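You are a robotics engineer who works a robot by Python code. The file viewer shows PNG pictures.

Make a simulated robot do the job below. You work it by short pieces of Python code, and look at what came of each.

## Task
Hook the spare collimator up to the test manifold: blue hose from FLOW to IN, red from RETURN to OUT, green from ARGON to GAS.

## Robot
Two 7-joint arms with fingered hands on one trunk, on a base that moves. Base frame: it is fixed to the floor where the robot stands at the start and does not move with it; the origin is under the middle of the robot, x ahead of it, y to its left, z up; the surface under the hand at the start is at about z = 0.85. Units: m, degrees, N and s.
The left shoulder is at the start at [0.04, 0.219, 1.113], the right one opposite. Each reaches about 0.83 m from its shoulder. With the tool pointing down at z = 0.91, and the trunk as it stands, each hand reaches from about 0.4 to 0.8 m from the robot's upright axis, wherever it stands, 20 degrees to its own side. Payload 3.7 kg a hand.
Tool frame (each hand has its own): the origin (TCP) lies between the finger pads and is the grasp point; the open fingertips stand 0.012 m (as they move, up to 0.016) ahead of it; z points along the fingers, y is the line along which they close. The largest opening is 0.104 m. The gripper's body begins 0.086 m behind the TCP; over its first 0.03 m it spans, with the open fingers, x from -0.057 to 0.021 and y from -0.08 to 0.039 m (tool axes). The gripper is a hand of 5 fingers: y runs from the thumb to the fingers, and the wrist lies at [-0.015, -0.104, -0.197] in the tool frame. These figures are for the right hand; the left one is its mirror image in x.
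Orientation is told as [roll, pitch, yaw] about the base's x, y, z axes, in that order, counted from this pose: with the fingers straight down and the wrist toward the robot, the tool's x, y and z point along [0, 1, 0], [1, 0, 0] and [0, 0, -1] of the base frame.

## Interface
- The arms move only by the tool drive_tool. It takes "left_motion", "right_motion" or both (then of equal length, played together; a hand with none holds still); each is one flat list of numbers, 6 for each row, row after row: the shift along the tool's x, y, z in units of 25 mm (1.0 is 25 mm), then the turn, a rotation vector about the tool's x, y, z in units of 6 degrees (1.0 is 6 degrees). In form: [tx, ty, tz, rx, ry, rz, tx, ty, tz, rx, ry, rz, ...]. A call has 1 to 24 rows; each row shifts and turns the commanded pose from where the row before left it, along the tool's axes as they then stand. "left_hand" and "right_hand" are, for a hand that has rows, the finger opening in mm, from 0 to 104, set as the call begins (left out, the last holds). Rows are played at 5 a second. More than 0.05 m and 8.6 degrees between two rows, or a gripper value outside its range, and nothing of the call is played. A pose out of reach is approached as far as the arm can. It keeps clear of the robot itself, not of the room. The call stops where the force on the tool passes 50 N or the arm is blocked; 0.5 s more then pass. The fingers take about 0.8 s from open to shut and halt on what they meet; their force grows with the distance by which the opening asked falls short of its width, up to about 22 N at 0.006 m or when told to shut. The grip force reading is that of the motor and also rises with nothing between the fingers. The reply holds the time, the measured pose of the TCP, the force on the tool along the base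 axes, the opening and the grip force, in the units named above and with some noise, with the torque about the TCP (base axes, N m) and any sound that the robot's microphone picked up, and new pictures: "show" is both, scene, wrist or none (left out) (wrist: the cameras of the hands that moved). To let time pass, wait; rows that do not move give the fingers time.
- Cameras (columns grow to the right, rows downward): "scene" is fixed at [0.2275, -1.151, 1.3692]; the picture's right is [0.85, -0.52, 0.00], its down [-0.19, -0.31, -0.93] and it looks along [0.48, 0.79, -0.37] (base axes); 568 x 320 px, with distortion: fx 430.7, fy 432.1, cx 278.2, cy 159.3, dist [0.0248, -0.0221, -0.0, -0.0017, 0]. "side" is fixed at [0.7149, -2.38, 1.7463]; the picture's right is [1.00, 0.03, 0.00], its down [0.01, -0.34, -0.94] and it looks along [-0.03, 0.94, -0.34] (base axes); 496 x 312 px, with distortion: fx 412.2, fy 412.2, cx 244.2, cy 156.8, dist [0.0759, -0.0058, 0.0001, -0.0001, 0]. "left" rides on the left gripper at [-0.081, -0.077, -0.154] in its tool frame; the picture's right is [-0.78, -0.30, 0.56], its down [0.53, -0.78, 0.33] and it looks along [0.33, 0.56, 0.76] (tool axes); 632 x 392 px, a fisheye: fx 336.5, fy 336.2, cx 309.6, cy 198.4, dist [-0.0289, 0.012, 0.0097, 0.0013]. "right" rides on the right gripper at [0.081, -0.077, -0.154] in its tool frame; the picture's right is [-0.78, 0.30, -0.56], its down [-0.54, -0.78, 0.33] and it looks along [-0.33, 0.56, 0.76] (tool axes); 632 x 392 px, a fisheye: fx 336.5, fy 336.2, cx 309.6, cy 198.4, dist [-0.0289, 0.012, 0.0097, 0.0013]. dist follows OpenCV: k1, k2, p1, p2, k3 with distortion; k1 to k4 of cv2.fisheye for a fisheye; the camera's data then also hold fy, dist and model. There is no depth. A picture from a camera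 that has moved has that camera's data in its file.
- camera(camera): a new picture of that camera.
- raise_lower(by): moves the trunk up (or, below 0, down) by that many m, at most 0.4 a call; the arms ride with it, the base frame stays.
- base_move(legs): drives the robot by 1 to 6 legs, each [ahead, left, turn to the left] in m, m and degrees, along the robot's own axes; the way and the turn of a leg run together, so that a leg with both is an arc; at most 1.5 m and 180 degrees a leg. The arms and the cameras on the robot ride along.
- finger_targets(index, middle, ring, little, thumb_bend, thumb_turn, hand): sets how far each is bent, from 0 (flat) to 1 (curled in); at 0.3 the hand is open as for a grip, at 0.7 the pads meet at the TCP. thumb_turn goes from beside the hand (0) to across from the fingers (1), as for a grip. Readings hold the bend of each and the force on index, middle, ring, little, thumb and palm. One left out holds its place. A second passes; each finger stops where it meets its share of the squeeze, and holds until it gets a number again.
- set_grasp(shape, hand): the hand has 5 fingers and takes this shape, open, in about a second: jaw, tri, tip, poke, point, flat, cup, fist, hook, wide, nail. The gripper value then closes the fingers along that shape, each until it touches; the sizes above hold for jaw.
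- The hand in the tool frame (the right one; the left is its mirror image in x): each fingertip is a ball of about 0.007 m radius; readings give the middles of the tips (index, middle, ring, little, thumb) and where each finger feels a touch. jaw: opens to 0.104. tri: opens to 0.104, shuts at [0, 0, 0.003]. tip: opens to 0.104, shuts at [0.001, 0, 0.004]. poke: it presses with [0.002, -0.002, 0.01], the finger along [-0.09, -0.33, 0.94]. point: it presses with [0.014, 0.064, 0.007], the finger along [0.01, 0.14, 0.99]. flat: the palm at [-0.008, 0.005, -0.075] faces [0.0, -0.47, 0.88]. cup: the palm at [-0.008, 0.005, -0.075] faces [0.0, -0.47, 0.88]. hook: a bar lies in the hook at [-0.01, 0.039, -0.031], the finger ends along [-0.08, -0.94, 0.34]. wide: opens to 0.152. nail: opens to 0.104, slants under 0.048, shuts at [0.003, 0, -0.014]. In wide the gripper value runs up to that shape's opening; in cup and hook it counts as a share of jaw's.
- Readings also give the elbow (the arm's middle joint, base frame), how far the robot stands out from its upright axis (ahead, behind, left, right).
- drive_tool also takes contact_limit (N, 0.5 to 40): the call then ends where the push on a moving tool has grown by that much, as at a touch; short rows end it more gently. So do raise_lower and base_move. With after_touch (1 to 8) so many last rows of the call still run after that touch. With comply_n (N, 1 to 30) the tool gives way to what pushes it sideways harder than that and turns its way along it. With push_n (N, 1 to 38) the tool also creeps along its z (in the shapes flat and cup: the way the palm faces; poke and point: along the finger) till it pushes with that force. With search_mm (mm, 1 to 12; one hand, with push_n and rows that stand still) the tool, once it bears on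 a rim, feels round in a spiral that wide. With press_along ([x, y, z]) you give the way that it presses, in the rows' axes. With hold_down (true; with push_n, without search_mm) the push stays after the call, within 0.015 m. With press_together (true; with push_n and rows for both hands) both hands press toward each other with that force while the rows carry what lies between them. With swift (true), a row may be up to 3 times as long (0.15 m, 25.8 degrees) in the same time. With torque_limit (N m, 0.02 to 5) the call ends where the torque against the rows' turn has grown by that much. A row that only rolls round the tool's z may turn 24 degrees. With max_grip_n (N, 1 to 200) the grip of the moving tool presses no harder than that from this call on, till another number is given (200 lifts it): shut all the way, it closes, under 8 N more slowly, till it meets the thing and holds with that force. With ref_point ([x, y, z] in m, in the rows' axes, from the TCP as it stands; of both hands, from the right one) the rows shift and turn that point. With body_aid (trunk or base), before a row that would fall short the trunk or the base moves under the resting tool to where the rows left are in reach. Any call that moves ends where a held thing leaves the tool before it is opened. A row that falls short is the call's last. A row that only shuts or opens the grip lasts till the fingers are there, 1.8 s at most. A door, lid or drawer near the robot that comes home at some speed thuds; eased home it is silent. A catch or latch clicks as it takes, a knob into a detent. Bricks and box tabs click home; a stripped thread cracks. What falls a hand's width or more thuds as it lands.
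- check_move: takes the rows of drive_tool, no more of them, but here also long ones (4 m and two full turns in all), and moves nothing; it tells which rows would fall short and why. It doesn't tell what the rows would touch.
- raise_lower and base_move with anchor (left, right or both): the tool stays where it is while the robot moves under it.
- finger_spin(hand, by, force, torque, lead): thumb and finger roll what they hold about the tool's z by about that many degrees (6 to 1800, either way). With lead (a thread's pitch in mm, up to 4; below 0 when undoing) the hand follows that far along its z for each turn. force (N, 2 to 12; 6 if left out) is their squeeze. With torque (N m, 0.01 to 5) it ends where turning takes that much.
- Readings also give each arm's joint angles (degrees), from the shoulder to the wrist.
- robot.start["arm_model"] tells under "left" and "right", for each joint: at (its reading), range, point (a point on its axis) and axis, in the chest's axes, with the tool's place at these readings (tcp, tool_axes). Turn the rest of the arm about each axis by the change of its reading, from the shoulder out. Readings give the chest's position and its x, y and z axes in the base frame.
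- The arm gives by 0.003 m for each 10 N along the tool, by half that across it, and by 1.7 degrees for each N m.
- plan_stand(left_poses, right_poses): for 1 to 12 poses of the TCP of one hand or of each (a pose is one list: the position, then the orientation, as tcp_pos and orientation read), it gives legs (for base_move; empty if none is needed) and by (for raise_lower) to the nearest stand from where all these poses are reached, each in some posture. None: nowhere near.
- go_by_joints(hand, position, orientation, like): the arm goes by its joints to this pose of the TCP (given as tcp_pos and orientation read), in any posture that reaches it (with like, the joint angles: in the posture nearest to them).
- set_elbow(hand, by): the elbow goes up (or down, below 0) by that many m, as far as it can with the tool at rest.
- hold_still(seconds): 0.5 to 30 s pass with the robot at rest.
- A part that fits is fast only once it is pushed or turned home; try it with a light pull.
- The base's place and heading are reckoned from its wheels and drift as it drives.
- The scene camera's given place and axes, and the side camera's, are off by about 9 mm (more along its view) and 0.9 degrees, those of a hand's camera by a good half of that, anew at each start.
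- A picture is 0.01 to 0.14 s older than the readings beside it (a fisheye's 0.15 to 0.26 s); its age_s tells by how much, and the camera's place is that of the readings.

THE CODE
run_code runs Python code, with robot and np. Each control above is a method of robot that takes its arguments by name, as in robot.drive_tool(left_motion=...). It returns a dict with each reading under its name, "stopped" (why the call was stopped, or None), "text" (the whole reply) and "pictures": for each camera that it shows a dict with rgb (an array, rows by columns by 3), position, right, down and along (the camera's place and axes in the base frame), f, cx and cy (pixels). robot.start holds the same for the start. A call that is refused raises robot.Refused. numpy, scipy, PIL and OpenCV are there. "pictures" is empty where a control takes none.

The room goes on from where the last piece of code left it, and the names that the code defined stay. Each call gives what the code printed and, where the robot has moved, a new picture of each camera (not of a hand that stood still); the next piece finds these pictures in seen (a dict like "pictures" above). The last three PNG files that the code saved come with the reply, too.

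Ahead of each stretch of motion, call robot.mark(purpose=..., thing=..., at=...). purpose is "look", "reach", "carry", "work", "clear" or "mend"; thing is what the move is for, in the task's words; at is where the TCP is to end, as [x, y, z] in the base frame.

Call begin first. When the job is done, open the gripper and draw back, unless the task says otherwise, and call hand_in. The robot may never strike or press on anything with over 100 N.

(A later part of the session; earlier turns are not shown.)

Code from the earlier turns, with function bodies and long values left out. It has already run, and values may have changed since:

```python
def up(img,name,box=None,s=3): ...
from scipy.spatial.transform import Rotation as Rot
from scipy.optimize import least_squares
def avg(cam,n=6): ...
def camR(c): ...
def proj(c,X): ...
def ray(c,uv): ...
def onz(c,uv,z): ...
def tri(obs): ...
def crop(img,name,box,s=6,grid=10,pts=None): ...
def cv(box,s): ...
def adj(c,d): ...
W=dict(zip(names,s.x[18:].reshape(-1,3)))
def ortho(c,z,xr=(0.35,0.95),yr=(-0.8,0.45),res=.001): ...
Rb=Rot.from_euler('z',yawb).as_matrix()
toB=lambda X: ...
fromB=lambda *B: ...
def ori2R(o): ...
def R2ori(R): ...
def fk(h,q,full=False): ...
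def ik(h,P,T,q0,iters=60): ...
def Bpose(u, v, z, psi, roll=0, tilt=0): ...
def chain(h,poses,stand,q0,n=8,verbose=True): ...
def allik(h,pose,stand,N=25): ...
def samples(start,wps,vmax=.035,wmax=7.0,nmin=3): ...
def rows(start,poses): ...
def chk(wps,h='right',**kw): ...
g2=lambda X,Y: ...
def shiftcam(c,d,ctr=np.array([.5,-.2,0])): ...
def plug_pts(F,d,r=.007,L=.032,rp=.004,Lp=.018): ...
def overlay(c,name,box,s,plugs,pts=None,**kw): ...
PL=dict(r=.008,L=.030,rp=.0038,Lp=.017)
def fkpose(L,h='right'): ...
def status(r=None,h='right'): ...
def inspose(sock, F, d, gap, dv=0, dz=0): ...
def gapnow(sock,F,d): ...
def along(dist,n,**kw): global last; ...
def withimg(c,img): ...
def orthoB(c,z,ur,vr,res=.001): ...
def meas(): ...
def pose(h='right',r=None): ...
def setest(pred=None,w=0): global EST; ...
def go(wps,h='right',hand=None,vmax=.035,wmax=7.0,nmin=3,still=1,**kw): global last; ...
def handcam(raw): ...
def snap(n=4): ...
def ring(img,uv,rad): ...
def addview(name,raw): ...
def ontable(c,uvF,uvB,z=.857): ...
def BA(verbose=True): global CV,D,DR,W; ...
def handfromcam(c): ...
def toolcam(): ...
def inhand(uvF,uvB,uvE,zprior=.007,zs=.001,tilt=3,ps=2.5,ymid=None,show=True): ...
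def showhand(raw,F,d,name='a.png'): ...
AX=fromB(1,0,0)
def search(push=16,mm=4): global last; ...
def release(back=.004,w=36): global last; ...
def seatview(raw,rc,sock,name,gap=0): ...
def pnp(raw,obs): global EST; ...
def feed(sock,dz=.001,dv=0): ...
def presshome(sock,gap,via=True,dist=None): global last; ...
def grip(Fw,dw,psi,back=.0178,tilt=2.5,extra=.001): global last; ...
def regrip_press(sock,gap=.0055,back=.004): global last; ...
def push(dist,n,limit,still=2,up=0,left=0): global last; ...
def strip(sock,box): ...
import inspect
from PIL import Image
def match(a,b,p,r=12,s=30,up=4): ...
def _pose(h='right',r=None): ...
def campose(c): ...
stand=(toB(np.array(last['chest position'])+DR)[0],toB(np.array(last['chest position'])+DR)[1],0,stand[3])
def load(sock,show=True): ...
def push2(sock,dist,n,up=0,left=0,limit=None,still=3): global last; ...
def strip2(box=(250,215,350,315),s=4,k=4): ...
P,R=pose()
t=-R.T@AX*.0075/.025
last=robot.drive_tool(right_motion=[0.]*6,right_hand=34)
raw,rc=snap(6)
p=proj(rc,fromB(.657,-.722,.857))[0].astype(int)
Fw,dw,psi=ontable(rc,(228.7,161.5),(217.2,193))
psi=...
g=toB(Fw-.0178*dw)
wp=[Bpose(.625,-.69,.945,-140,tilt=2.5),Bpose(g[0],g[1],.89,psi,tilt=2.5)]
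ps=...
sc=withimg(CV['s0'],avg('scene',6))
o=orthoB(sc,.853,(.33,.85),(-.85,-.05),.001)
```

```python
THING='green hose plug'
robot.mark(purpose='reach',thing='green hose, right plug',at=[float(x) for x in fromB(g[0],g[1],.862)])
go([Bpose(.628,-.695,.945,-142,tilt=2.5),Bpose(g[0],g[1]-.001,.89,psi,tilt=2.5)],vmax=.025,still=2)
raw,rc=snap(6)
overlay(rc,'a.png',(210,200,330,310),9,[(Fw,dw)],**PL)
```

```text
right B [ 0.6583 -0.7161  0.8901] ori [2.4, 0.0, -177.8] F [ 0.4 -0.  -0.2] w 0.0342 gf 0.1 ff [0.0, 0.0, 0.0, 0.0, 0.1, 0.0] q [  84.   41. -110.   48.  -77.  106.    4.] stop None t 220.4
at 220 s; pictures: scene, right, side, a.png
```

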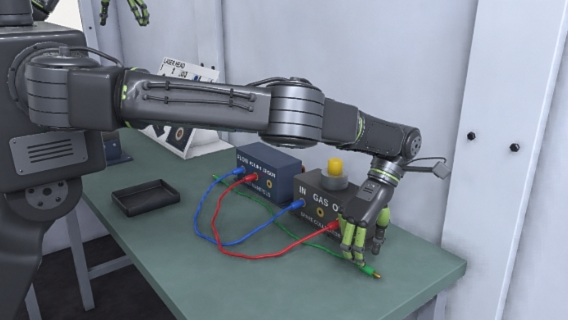

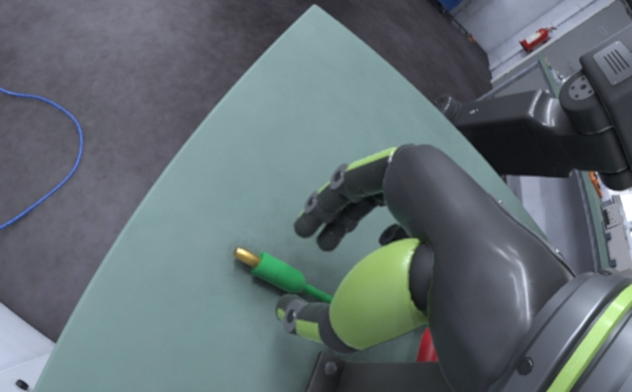

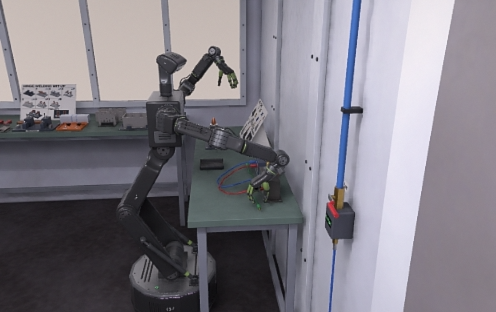

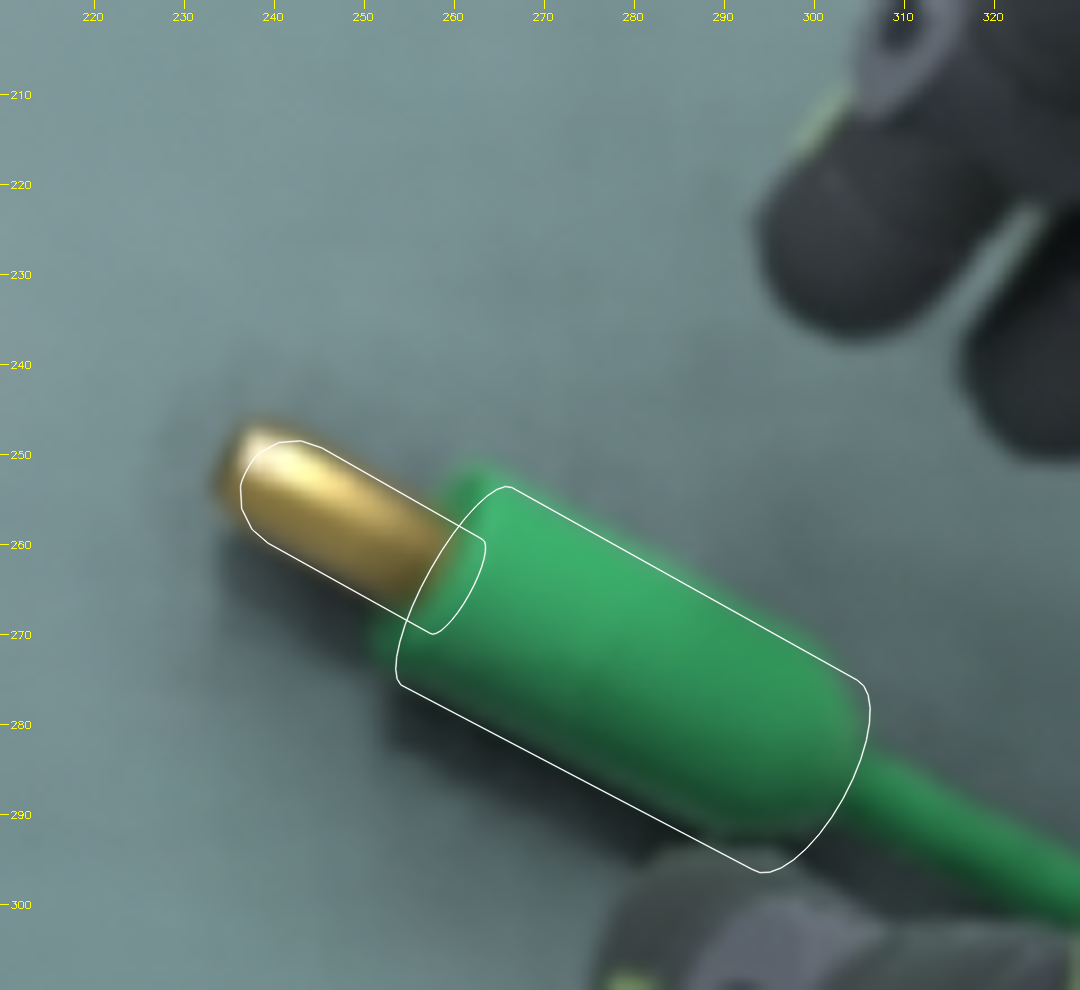

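```python
f9=cv((210,200),9)
print(f9(428,568),f9(858,768))
Fw,dw,psi=ontable(rc,(257.3,262.6),(304.3,285.2))
if psi>0: psi-=360
overlay(rc,'a.png',(210,200,330,310),9,[(Fw,dw)],**PL)
grip(Fw,dw,psi)
raw,rc=snap(4); crop(raw['rgb'],'b.png',(230,200,350,310),9)
```

```text
[257.11111111 262.66666667] [304.88888889 284.88888889]
front [ 0.6588 -0.7347  0.857 ] psi -174.9 len 0.0359
right B [ 0.6567 -0.7157  0.8636] ori [2.5, -0.3, -175.0] F [ 0.1 -0.2  0.4] w 0.0342 gf 0.0 ff [0.1, 0.1, 0.0, 0.0, 0.5, 0.0] q [  80.   39. -110.   46.  -78.  103.    2.] stop stopped in row 8 (right hand): the force on the tool changed by as much as was asked; the commanded pose now lies on the row's line, as far along as the tool got t 222.5
  > right_touch: [-, -, -, -, [0.004, -0.028, 0.0122]]
right B [ 0.6565 -0.7164  0.8627] ori [2.6, -0.3, -175.1] F [ 1.  -0.1  1.3] w 0.0087 gf 21.9 ff [10.9, 9.8, 0.1, 0.0, 21.4, 0.1] q [  80.   39. -110.   46.  -78.  103.    1.] stop None t 224.6
  > right_touch: [[0.0089, 0.0078, 0.0053], [-0.0088, 0.0081, 0.0043], -, -, [-0.0003, -0.0084, 0.0034]]
[[0.0095, 0.0123, 0.0044], [-0.0083, 0.0119, 0.0043], [-0.0248, -0.0069, -0.0618], [-0.036, -0.0083, -0.0676], [-0.0004, -0.0127, 0.0028]]
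at 225 s; pictures: scene, right, side, a.png, b.png
```

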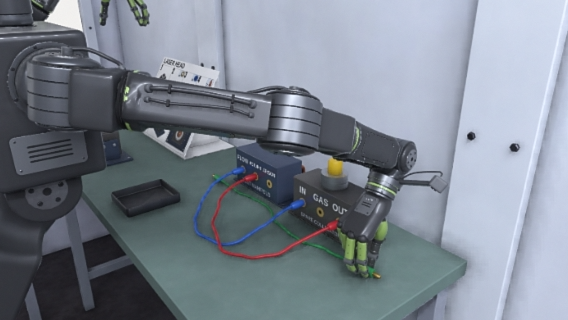

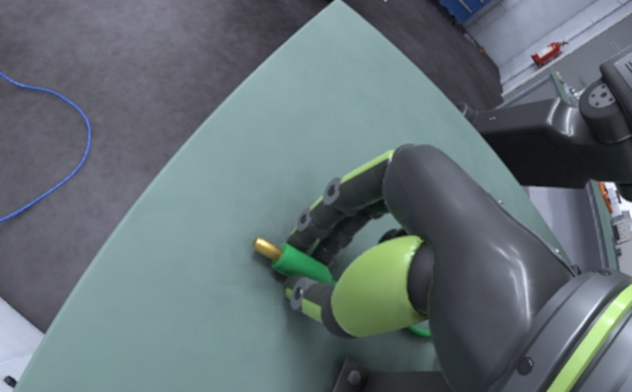

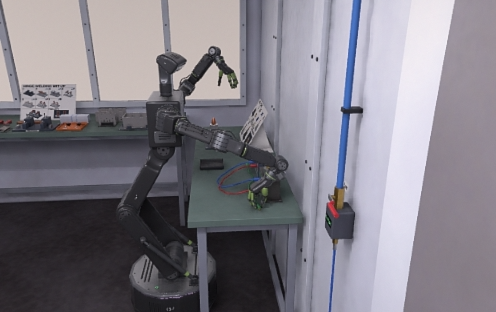

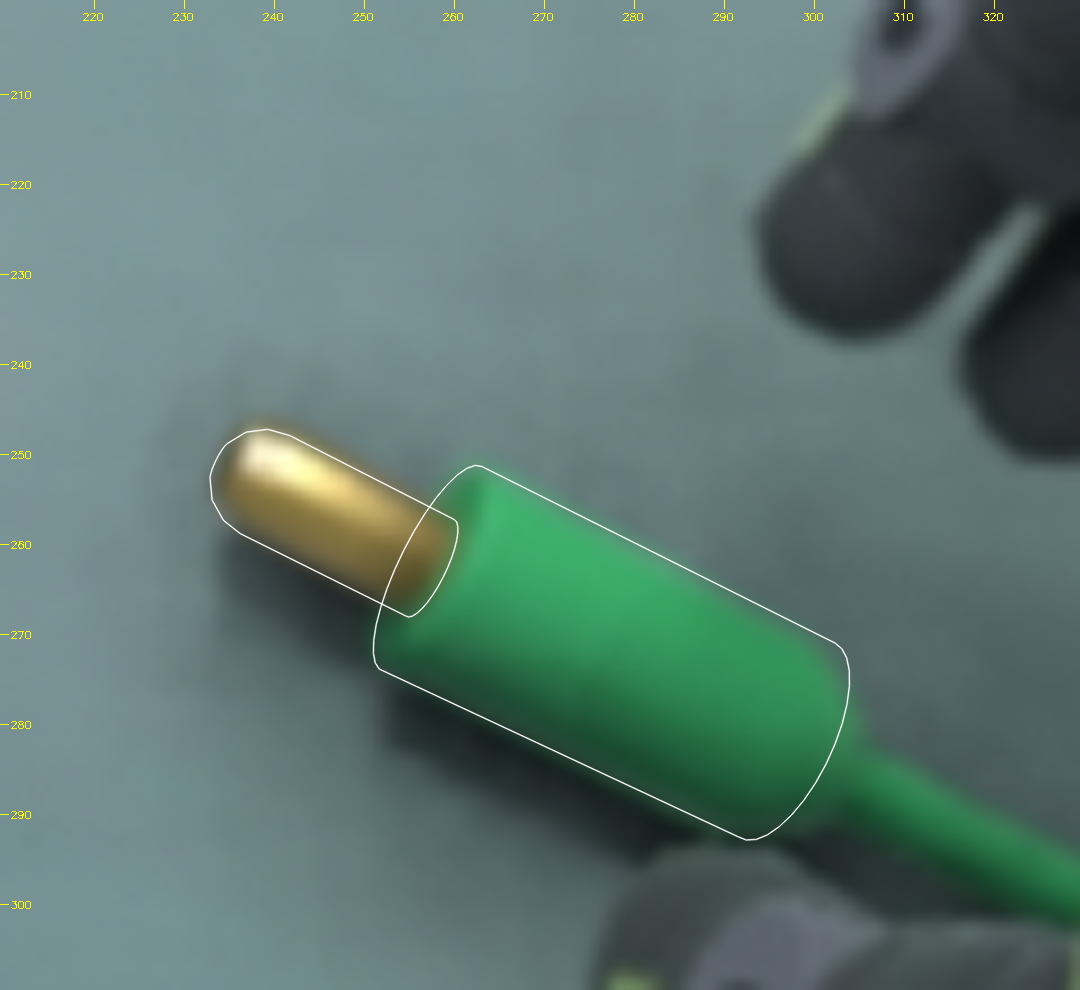

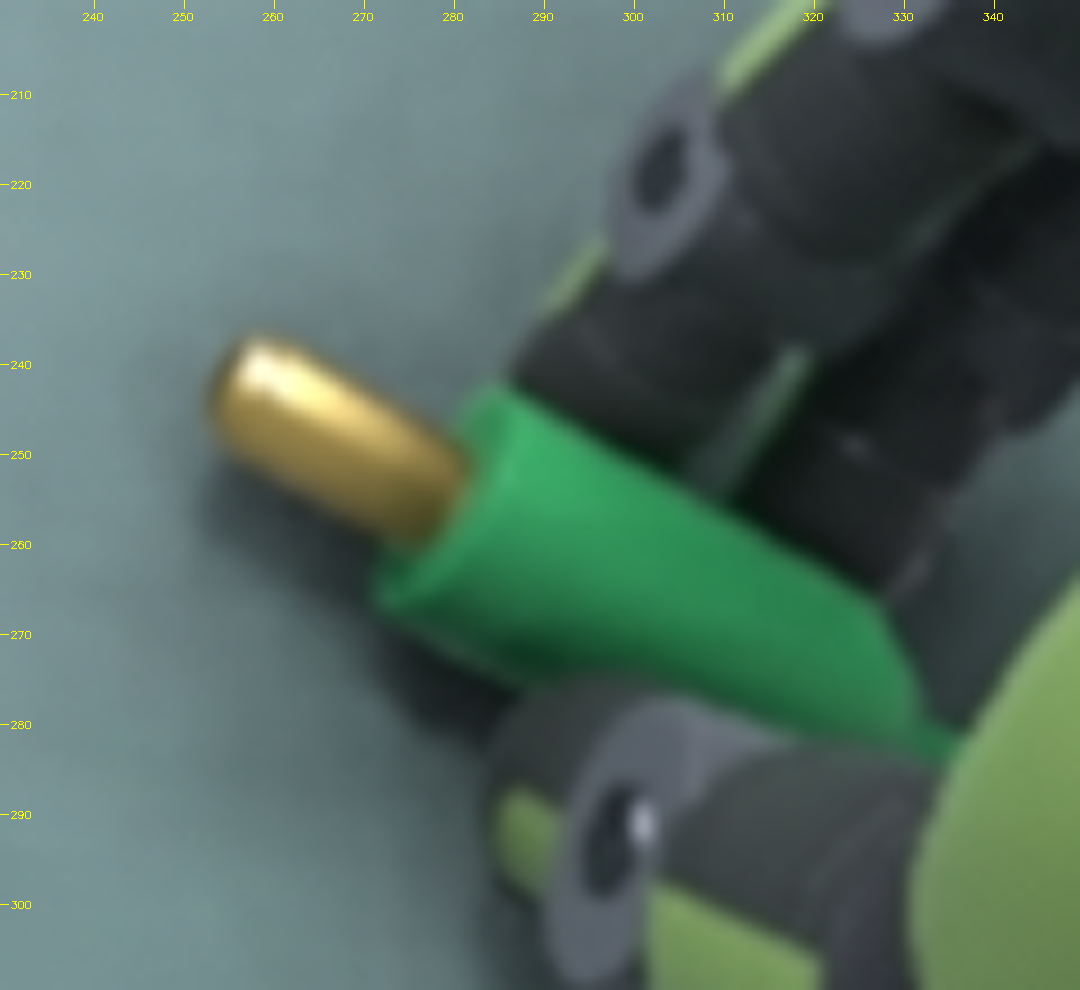

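```python
pull=[Bpose(.655,-.76,.888,-172,tilt=2.5),Bpose(.65,-.87,.975,-152,roll=-8,tilt=2.5),Bpose(.64,-.96,1.09,-125,roll=-18,tilt=2.5),Bpose(.625,-1.015,1.2,-105,roll=-25,tilt=2.5)]
back=[Bpose(.52,-.93,1.22,-75,roll=-30),Bpose(.46,-.78,1.17,-60,roll=-25),Bpose(.47,-.6,1.06,-62,roll=-10),Bpose(.53,-.43,.96,-80),Bpose(.595,-.3617,.906,-89,tilt=3)]
out=chain('right',[(str(i),p) for i,p in enumerate(pull+back)],stand,last['right_joint angles'])
chk(pull,vmax=.028)
print([ (j['range']) for j in robot.start['arm_model']['right']['joints']] if 'joints' in robot.start['arm_model']['right'] else robot.start['arm_model']['right'].keys())
```

```text
right 0 [  83.   41. -112.   43.  -81.  105.   -8.] err 0.000 worst 0.000 elbow [ 0.48 -0.7   1.19] wrist [ 0.76 -0.72  1.08]
right 1 [  91.   42. -121.   31.  -95.  108.  -43.] err 0.000 worst 0.000 elbow [ 0.48 -0.7   1.22] wrist [ 0.75 -0.79  1.16]
right 2 [ 110.   52. -132.   47. -114.  102.  -66.] err 0.000 worst 0.000 elbow [ 0.43 -0.74  1.28] wrist [ 0.71 -0.82  1.24]
right 3 [ 132.   61. -138.   60. -131.   95.  -86.] err 0.000 worst 0.000 elbow [ 0.36 -0.77  1.32] wrist [ 0.65 -0.84  1.33]
right 4 [ 166.  104. -130.  117. -161.  108. -124.] err 0.000 worst 0.000 elbow [ 0.23 -0.81  1.16] wrist [ 0.46 -0.75  1.34]
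right 5 [ 118.  106.  -84.  142. -131.  113. -108.] err 0.030 worst 0.030 elbow [ 0.17 -0.81  1.19] wrist [ 0.38 -0.66  1.33]
right 6 [-54. 126.  57. 142. -99. 113. -37.] err 0.058 worst 0.058 elbow [ 0.4  -0.75  1.33] wrist [ 0.47 -0.48  1.25]
right 7 [-64. 145.  55. 134. -93.  89.  -8.] err 0.066 worst 0.066 elbow [ 0.48 -0.67  1.33] wrist [ 0.49 -0.41  1.19]
right 8 [-64. 145.  51. 126. -94.  75.  -7.] err 0.141 worst 0.141 elbow [ 0.48 -0.67  1.33] wrist [ 0.54 -0.42  1.18]
18 rows
every row is in reach
right fingertips at the last pose, as now bent (base frame): [[0.737, -0.961, 1.199], [0.719, -0.958, 1.199], [0.708, -0.911, 1.25], [0.697, -0.906, 1.254], [0.732, -0.936, 1.189]]
dict_keys(['at', 'range', 'point', 'axis', 'slides', 'tcp', 'tool_axes'])
at 225 s; pictures: scene, side
```

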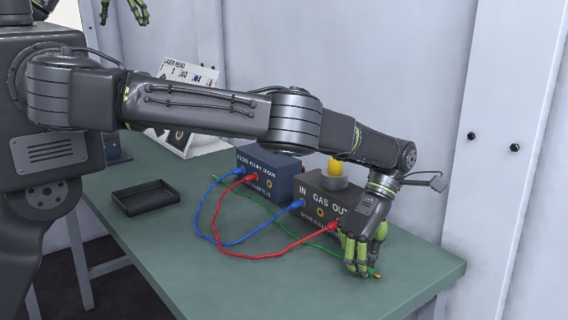

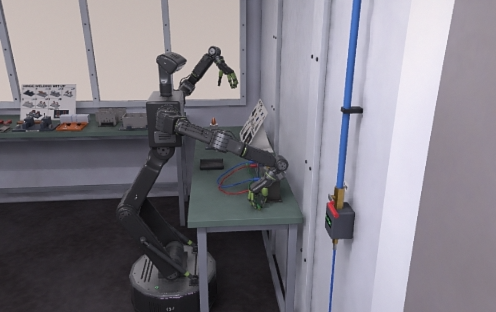

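```python
rng=np.array(robot.start['arm_model']['right']['range']); print(rng)
def optpath(Ps,q0,o0,oend=None,wq=1.0):
    u,v,hd,dz=stand; c=fromB(u,v,1.1118+dz); out=[]; q=np.array(q0,float); o=np.array(o0,float)
    for k,Pb in enumerate(Ps):
        def f(x):
            P,T=Bpose(*Pb,x[7],roll=x[8],tilt=x[9]); p,t=fk('right',x[:7])
            m=np.maximum(0,14-np.minimum(x[:7]-rng[:,0],rng[:,1]-x[:7]))
            return np.r_[(Rb.T@(P-c)-p)*2000,Rot.from_matrix(Rb.T@T@t.T).as_rotvec()*500,m*.8,(x[:7]-q)*.03*wq,(x[7:]-o)*.04,(x[7:]-[-95,0,0])*[.02,.04,.06]]
        s=least_squares(f,np.r_[q,o]); q=s.x[:7]; o=s.x[7:]; out.append(o.copy()); print(Pb,np.round(o),np.round(q),'%.1f'%np.abs(s.fun[:6]).max())
    return out
q3=out[3][0]
Ps=[(.56,-.93,1.22),(.52,-.8,1.19),(.51,-.65,1.10),(.53,-.5,1.01),(.57,-.40,.94),(.595,-.3617,.906)]
oo=optpath(Ps,q3,[-105,-25,2.5])
```

```text
[[ -66.  170.]
 [ -23.  147.]
 [-147.  147.]
 [   2.  144.]
 [-164.  164.]
 [-115.  115.]
 [-172.  172.]]
(0.56, -0.93, 1.22) [-75. -12.  11.] [ 145.   94. -110.  100. -135.  101. -112.] 0.0
(0.52, -0.8, 1.19) [-53. -11.  13.] [ 133.  106.  -93.  129. -120.  101. -113.] 0.0
(0.51, -0.65, 1.1) [-45.  21.   5.] [ 124.   92. -102.  130.  -92.  101.  -98.] 0.0
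(0.53, -0.5, 1.01) [-42.  29.  -1.] [ 106.   62. -107.  130.  -92.   87.  -70.] 0.0
(0.57, -0.4, 0.94) [-44.  24.  -0.] [  95.   37. -108.  121. -104.   83.  -50.] 0.0
(0.595, -0.3617, 0.906) [-49.  17.   0.] [  91.   25. -110.  112. -110.   86.  -40.] 0.0
at 225 s; pictures: none, as the robot has not moved
```

```python
robot.mark(purpose='carry',thing='green hose: draw it out from under the blue and red hoses',at=[float(x) for x in pull[3][0]])
go(pull[:3]+[Bpose(.635,-.985,1.135,-116,roll=-20,tilt=2.5)],vmax=.02,still=2)
print(last.get('right_mean force'))
sc=withimg(CV['s0'],avg('scene',6))
crop(sc['rgb'],'a.png',(180,130,480,320),5)
Image.fromarray(orthoB(sc,.855,(.33,.85),(-.9,-.1),.0008)).save('b.png')
```

```text
right B [ 0.6353 -0.986   1.1337] ori [2.7, -19.8, -117.0] F [-0.1 -0.6 -0.3] w 0.0078 gf 22.0 ff [11.0, 8.6, 0.1, 0.0, 19.9, 0.1] q [ 119.   58. -132.   55. -123.  100.  -74.] stop None t 230.1
  > right_touch: [[0.0084, 0.0085, 0.0057], [-0.0084, 0.0081, 0.0042], -, -, [0.0007, -0.007, 0.0037]]
[0.01, -0.22, -0.33]
at 230 s; pictures: scene, right, side, a.png, b.png
```

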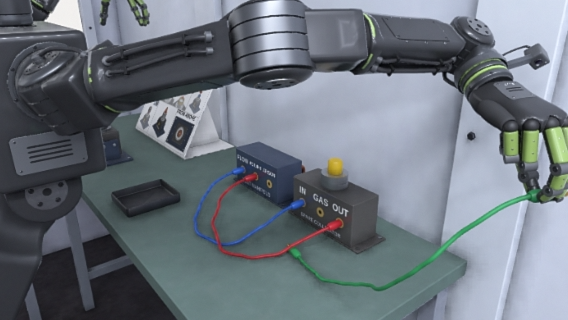

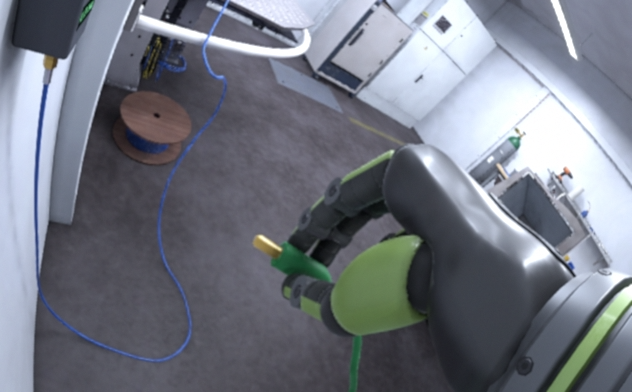

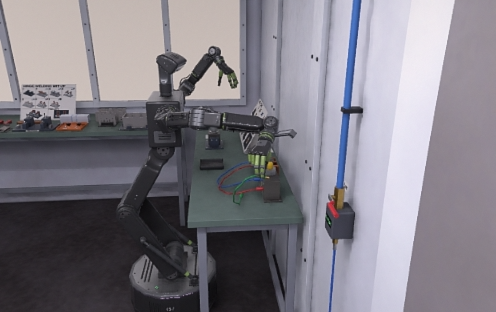

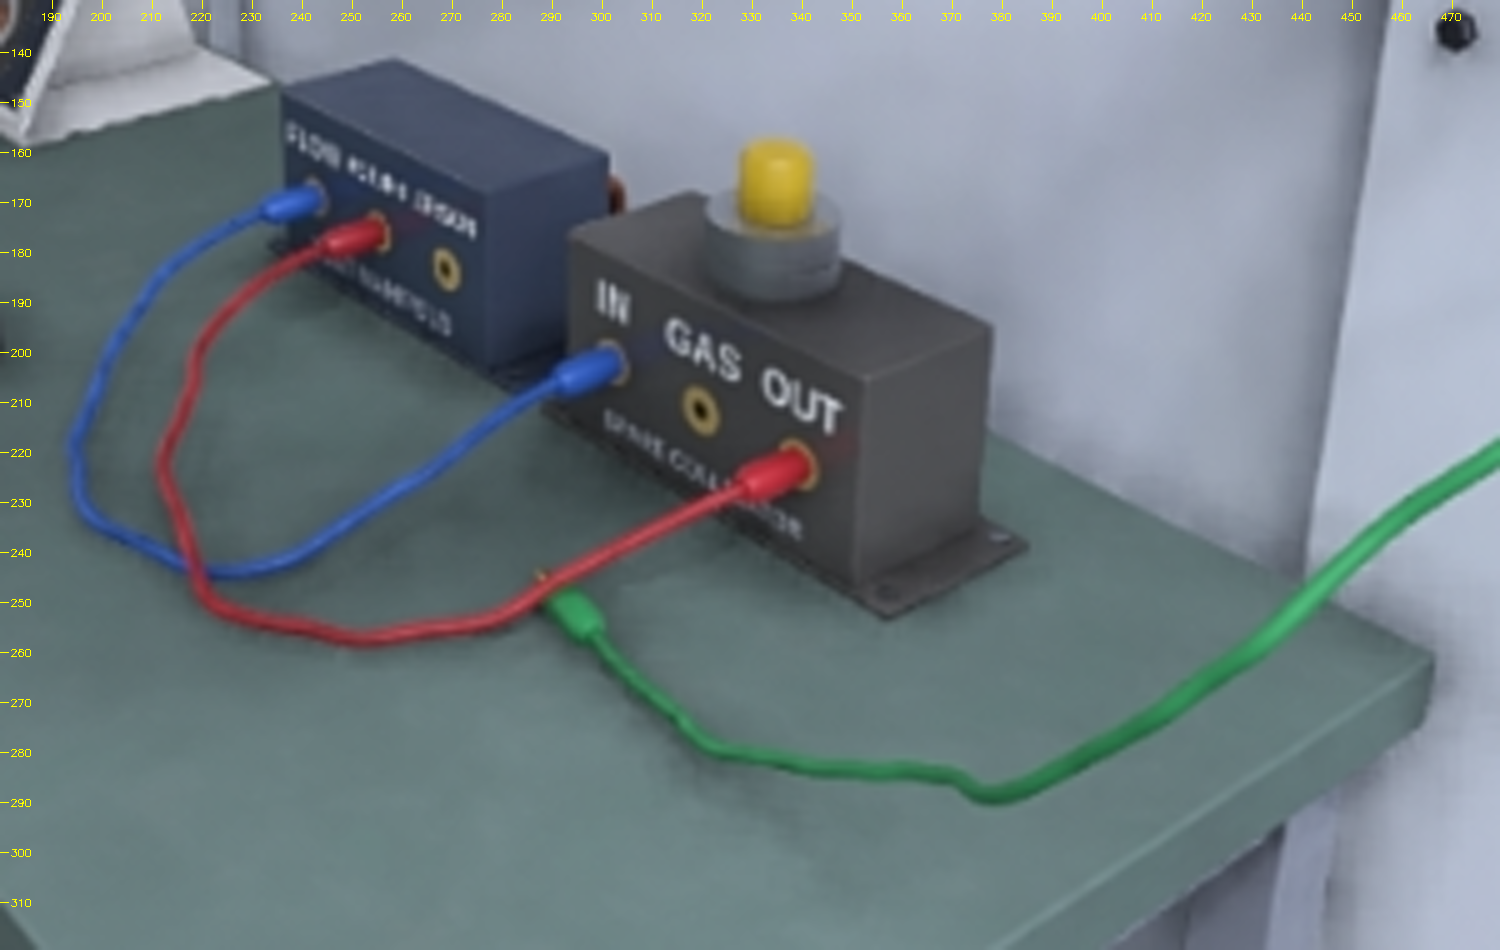

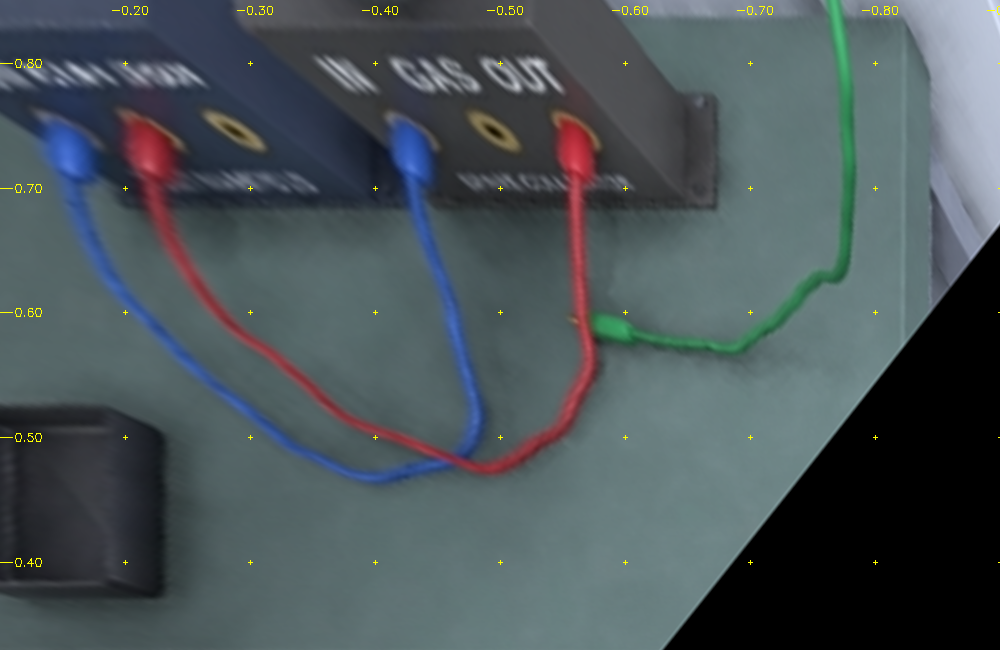

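```python
go([Bpose(.645,-1.018,1.215,-104,roll=-24,tilt=4)],vmax=.014,still=3)
sc=withimg(CV['s0'],avg('scene',6))
crop(sc['rgb'],'a.png',(180,130,480,320),5)
Image.fromarray(orthoB(sc,.855,(.33,.85),(-.9,-.1),.0008)).save('b.png')
ret=[Bpose(.56,-.93,1.225,-78,roll=-12,tilt=8),Bpose(.52,-.8,1.19,-54,roll=-6,tilt=9),Bpose(.51,-.65,1.10,-47,roll=17,tilt=4),Bpose(.535,-.5,1.01,-56,roll=20,tilt=2),Bpose(.572,-.40,.94,-76,roll=8,tilt=3),Bpose(.595,-.3617,.906,-89,tilt=3)]
chain('right',[(str(i),p) for i,p in enumerate(ret)],stand,last['right_joint angles'])
chk(ret,vmax=.028)
```

```text
right B [ 0.6451 -1.0182  1.215 ] ori [4.4, -24.0, -105.8] F [-0.4  0.4 -0.7] w 0.0073 gf 21.6 ff [10.6, 9.6, 0.0, 0.0, 20.5, 0.1] q [ 126.   61. -127.   56. -135.   95.  -90.] stop None t 232.4
  > right_touch: [[0.0095, 0.0074, 0.0047], [-0.0092, 0.0083, 0.0041], -, -, [0.0011, -0.0083, 0.004]]
right 0 [ 152.   91. -119.   99. -136.  105. -111.] err 0.000 worst 0.000 elbow [ 0.25 -0.82  1.23] wrist [ 0.49 -0.8   1.39]
right 1 [ 157.  104. -113.  124. -120.  111. -118.] err 0.000 worst 0.000 elbow [ 0.22 -0.81  1.17] wrist [ 0.41 -0.73  1.37]
right 2 [ 151.   92. -128.  133.  -95.  103.  -94.] err 0.000 worst 0.000 elbow [ 0.25 -0.82  1.22] wrist [ 0.46 -0.64  1.32]
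right 3 [ 128.   52. -131.  136.  -95.   77.  -45.] err 0.000 worst 0.000 elbow [ 0.4  -0.74  1.34] wrist [ 0.5  -0.49  1.23]
right 4 [ 110.   16. -127.  118.  -93.   83.   -6.] err 0.000 worst 0.000 elbow [ 0.53 -0.57  1.32] wrist [ 0.53 -0.33  1.15]
right 5 [ 102.    1. -127.   98.  -84.   90.    1.] err 0.000 worst 0.000 elbow [ 0.55 -0.49  1.28] wrist [ 0.57 -0.26  1.1 ]
31 rows
every row is in reach
right fingertips at the last pose, as now bent (base frame): [[0.638, -0.31, 0.902], [0.62, -0.312, 0.902], [0.597, -0.299, 0.969], [0.585, -0.299, 0.975], [0.625, -0.286, 0.903]]
at 234 s; pictures: scene, right, side, a.png, b.png
```

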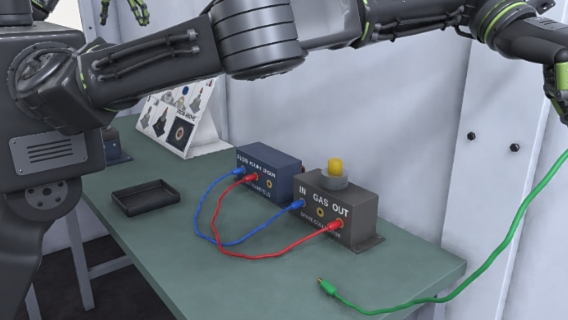

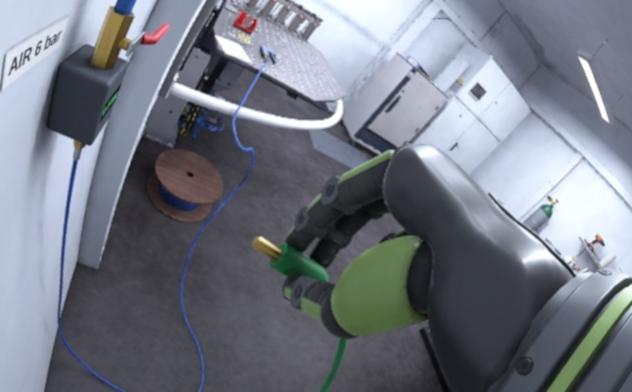

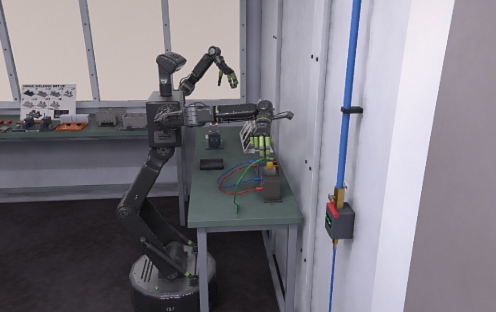

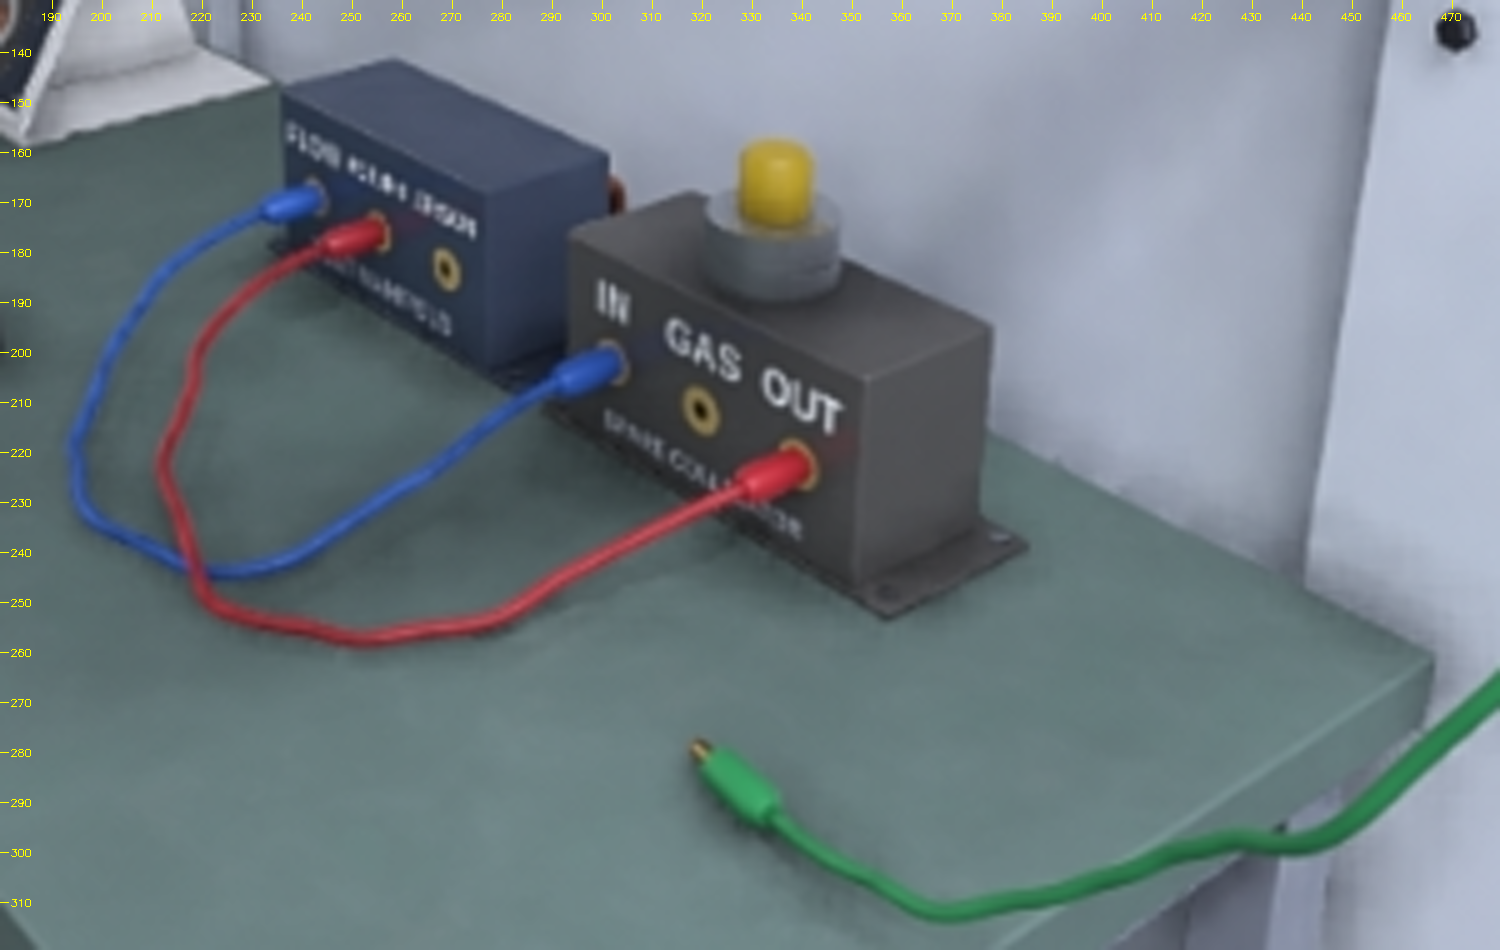

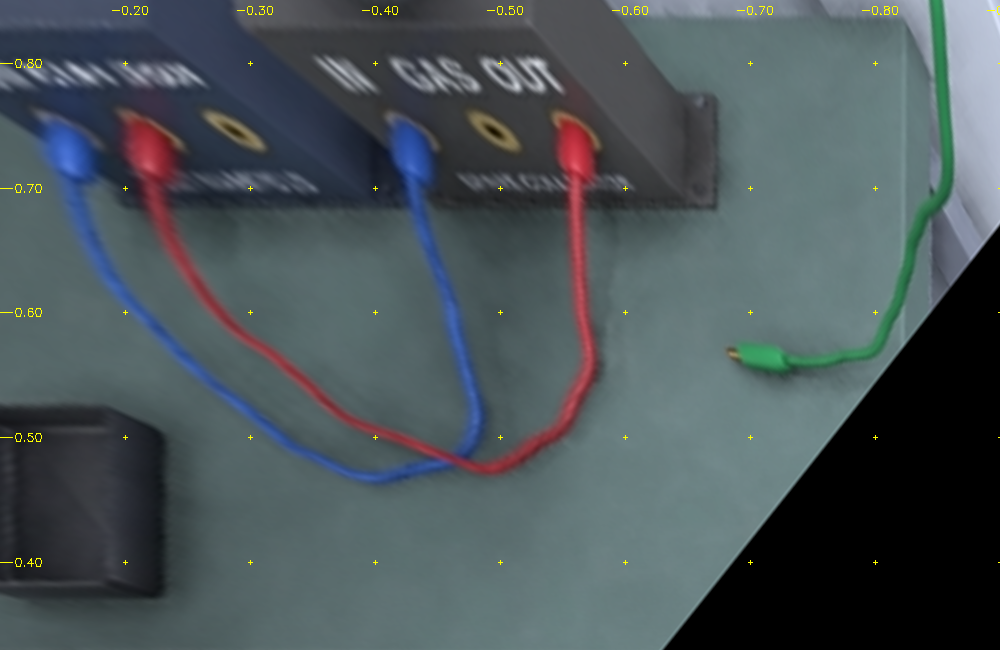

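```python
ret=[Bpose(.56,-.93,1.24,-78,roll=-12,tilt=9),Bpose(.52,-.8,1.21,-54,roll=-8,tilt=11),Bpose(.51,-.65,1.115,-47,roll=16,tilt=5),Bpose(.535,-.5,1.015,-56,roll=20,tilt=2),Bpose(.572,-.40,.945,-76,roll=8,tilt=3),Bpose(.595,-.3617,.906,-89,tilt=3)]
st=pose(); S=samples(st,ret,vmax=.028); S2=[S[int(i)] for i in np.linspace(0,len(S)-1,24)]
t=robot.check_move(right_motion=rows(st,S2))['text']; print(t)
if t.startswith('every row'):
    robot.mark(purpose='carry',thing='green hose plug to ARGON',at=[float(x) for x in ret[-1][0]])
    go(ret,vmax=.026,still=3)
    raw,rc=snap(6)
    crop(raw['rgb'],'a.png',(230,200,350,310),9)
    sc=withimg(CV['s0'],avg('scene',6))
    Image.fromarray(orthoB(sc,.855,(.33,.85),(-.9,-.1),.0008)).save('b.png')
    crop(raw['rgb'],'c.png',(90,90,270,330),5,pts=proj(rc,[W[k] for k in W]))
```

```text
every row is in reach
right fingertips at the last pose, as now bent (base frame): [[0.638, -0.31, 0.902], [0.619, -0.311, 0.902], [0.598, -0.299, 0.969], [0.585, -0.299, 0.975], [0.627, -0.286, 0.903]]
right B [ 0.5932 -0.3611  0.9063] ori [3.1, 0.3, -88.5] F [ 0.3  0.7 -0.8] w 0.0091 gf 22.2 ff [11.5, 8.2, 0.1, 0.0, 18.8, 0.0] q [  94.    6. -118.   99.  -92.   99.    2.] stop None t 244.7
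  > right_touch: [[0.0078, 0.0082, 0.0048], [-0.0083, 0.0073, 0.0051], -, -, [0.0003, -0.0065, 0.0042]]
at 245 s; pictures: scene, right, side, a.png, b.png, c.png
```

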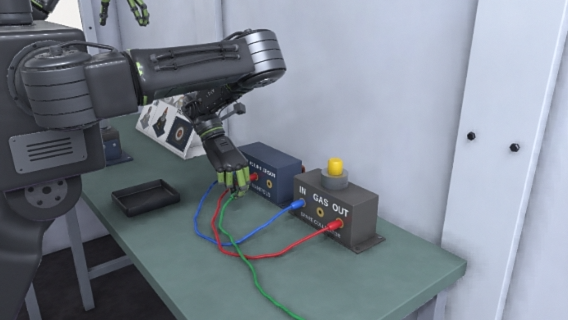

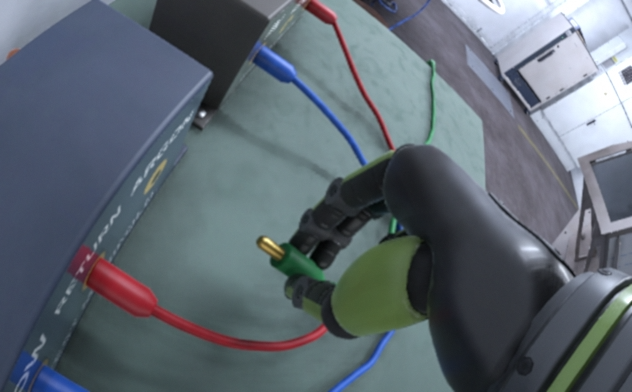

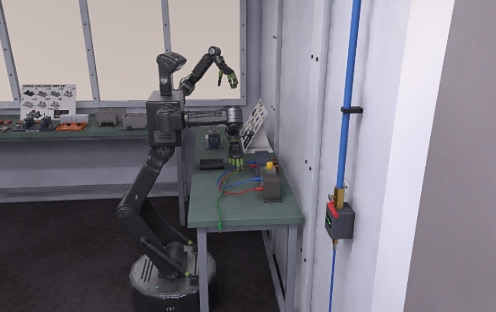

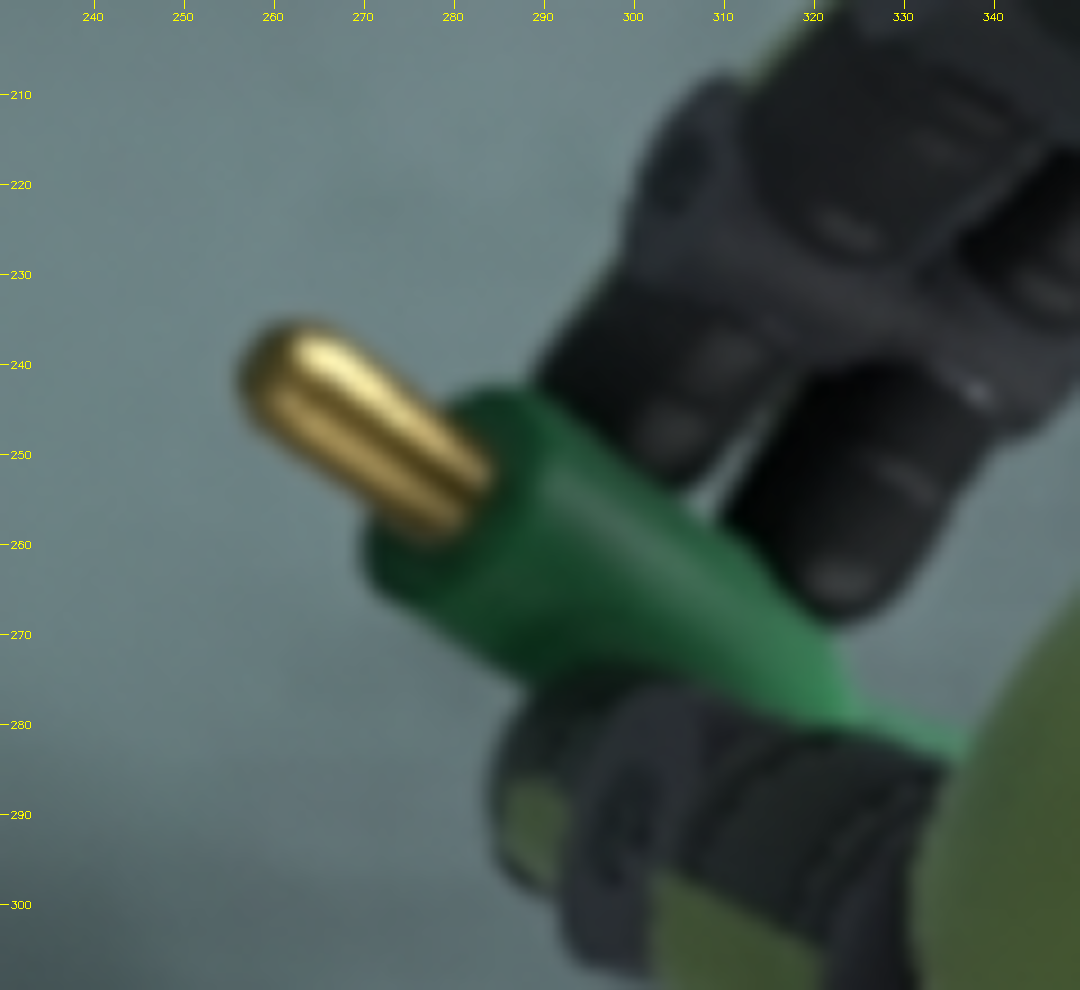

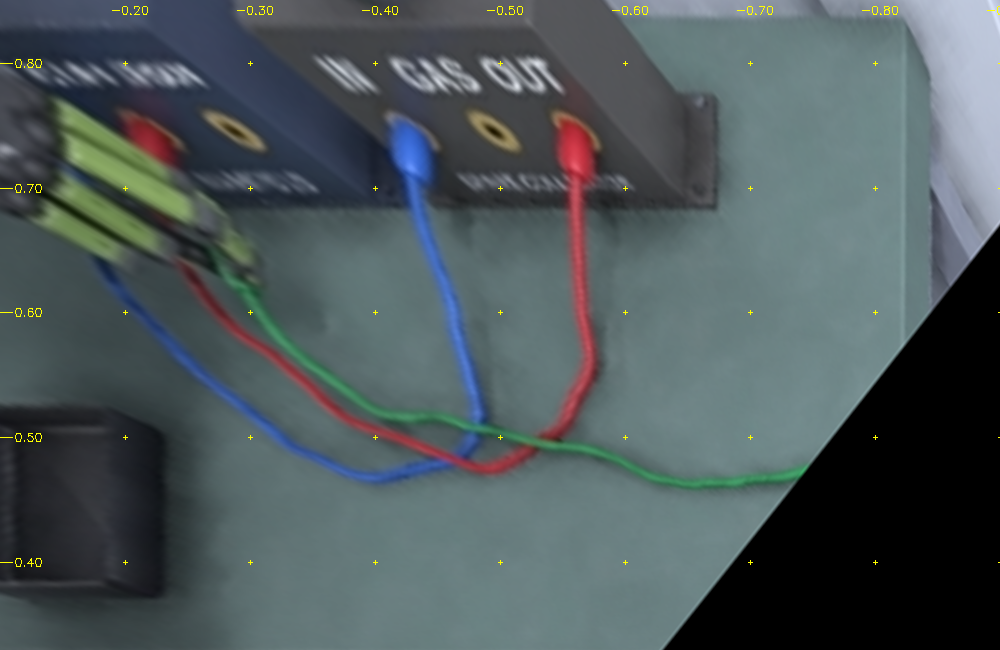

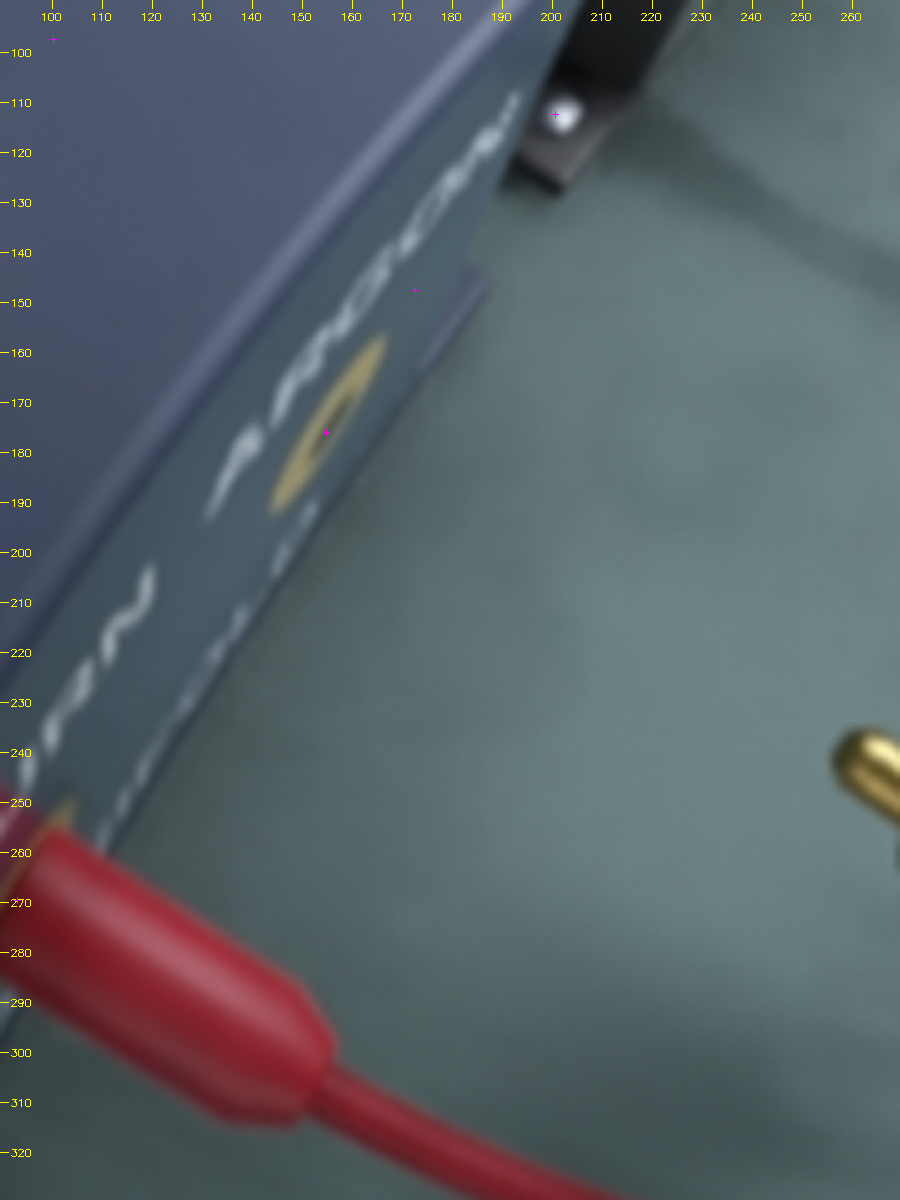

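```python
sd=avg('side',8); crop(sd['rgb'],'a.png',(180,150,310,260),9)
crop(raw['rgb'],'b.png',(380,30,500,170),8)
print([l for l in last['text'].split('\n') if 'sound' in l or 'thud' in l])
print(toB(onz(rc,(431,61),.853)),toB(onz(rc,(433,100),.853)))
```

```text
[]
[ 0.4848 -0.8229  0.853 ] [ 0.4729 -0.712   0.853 ]
at 248 s; pictures: a.png, b.png
```

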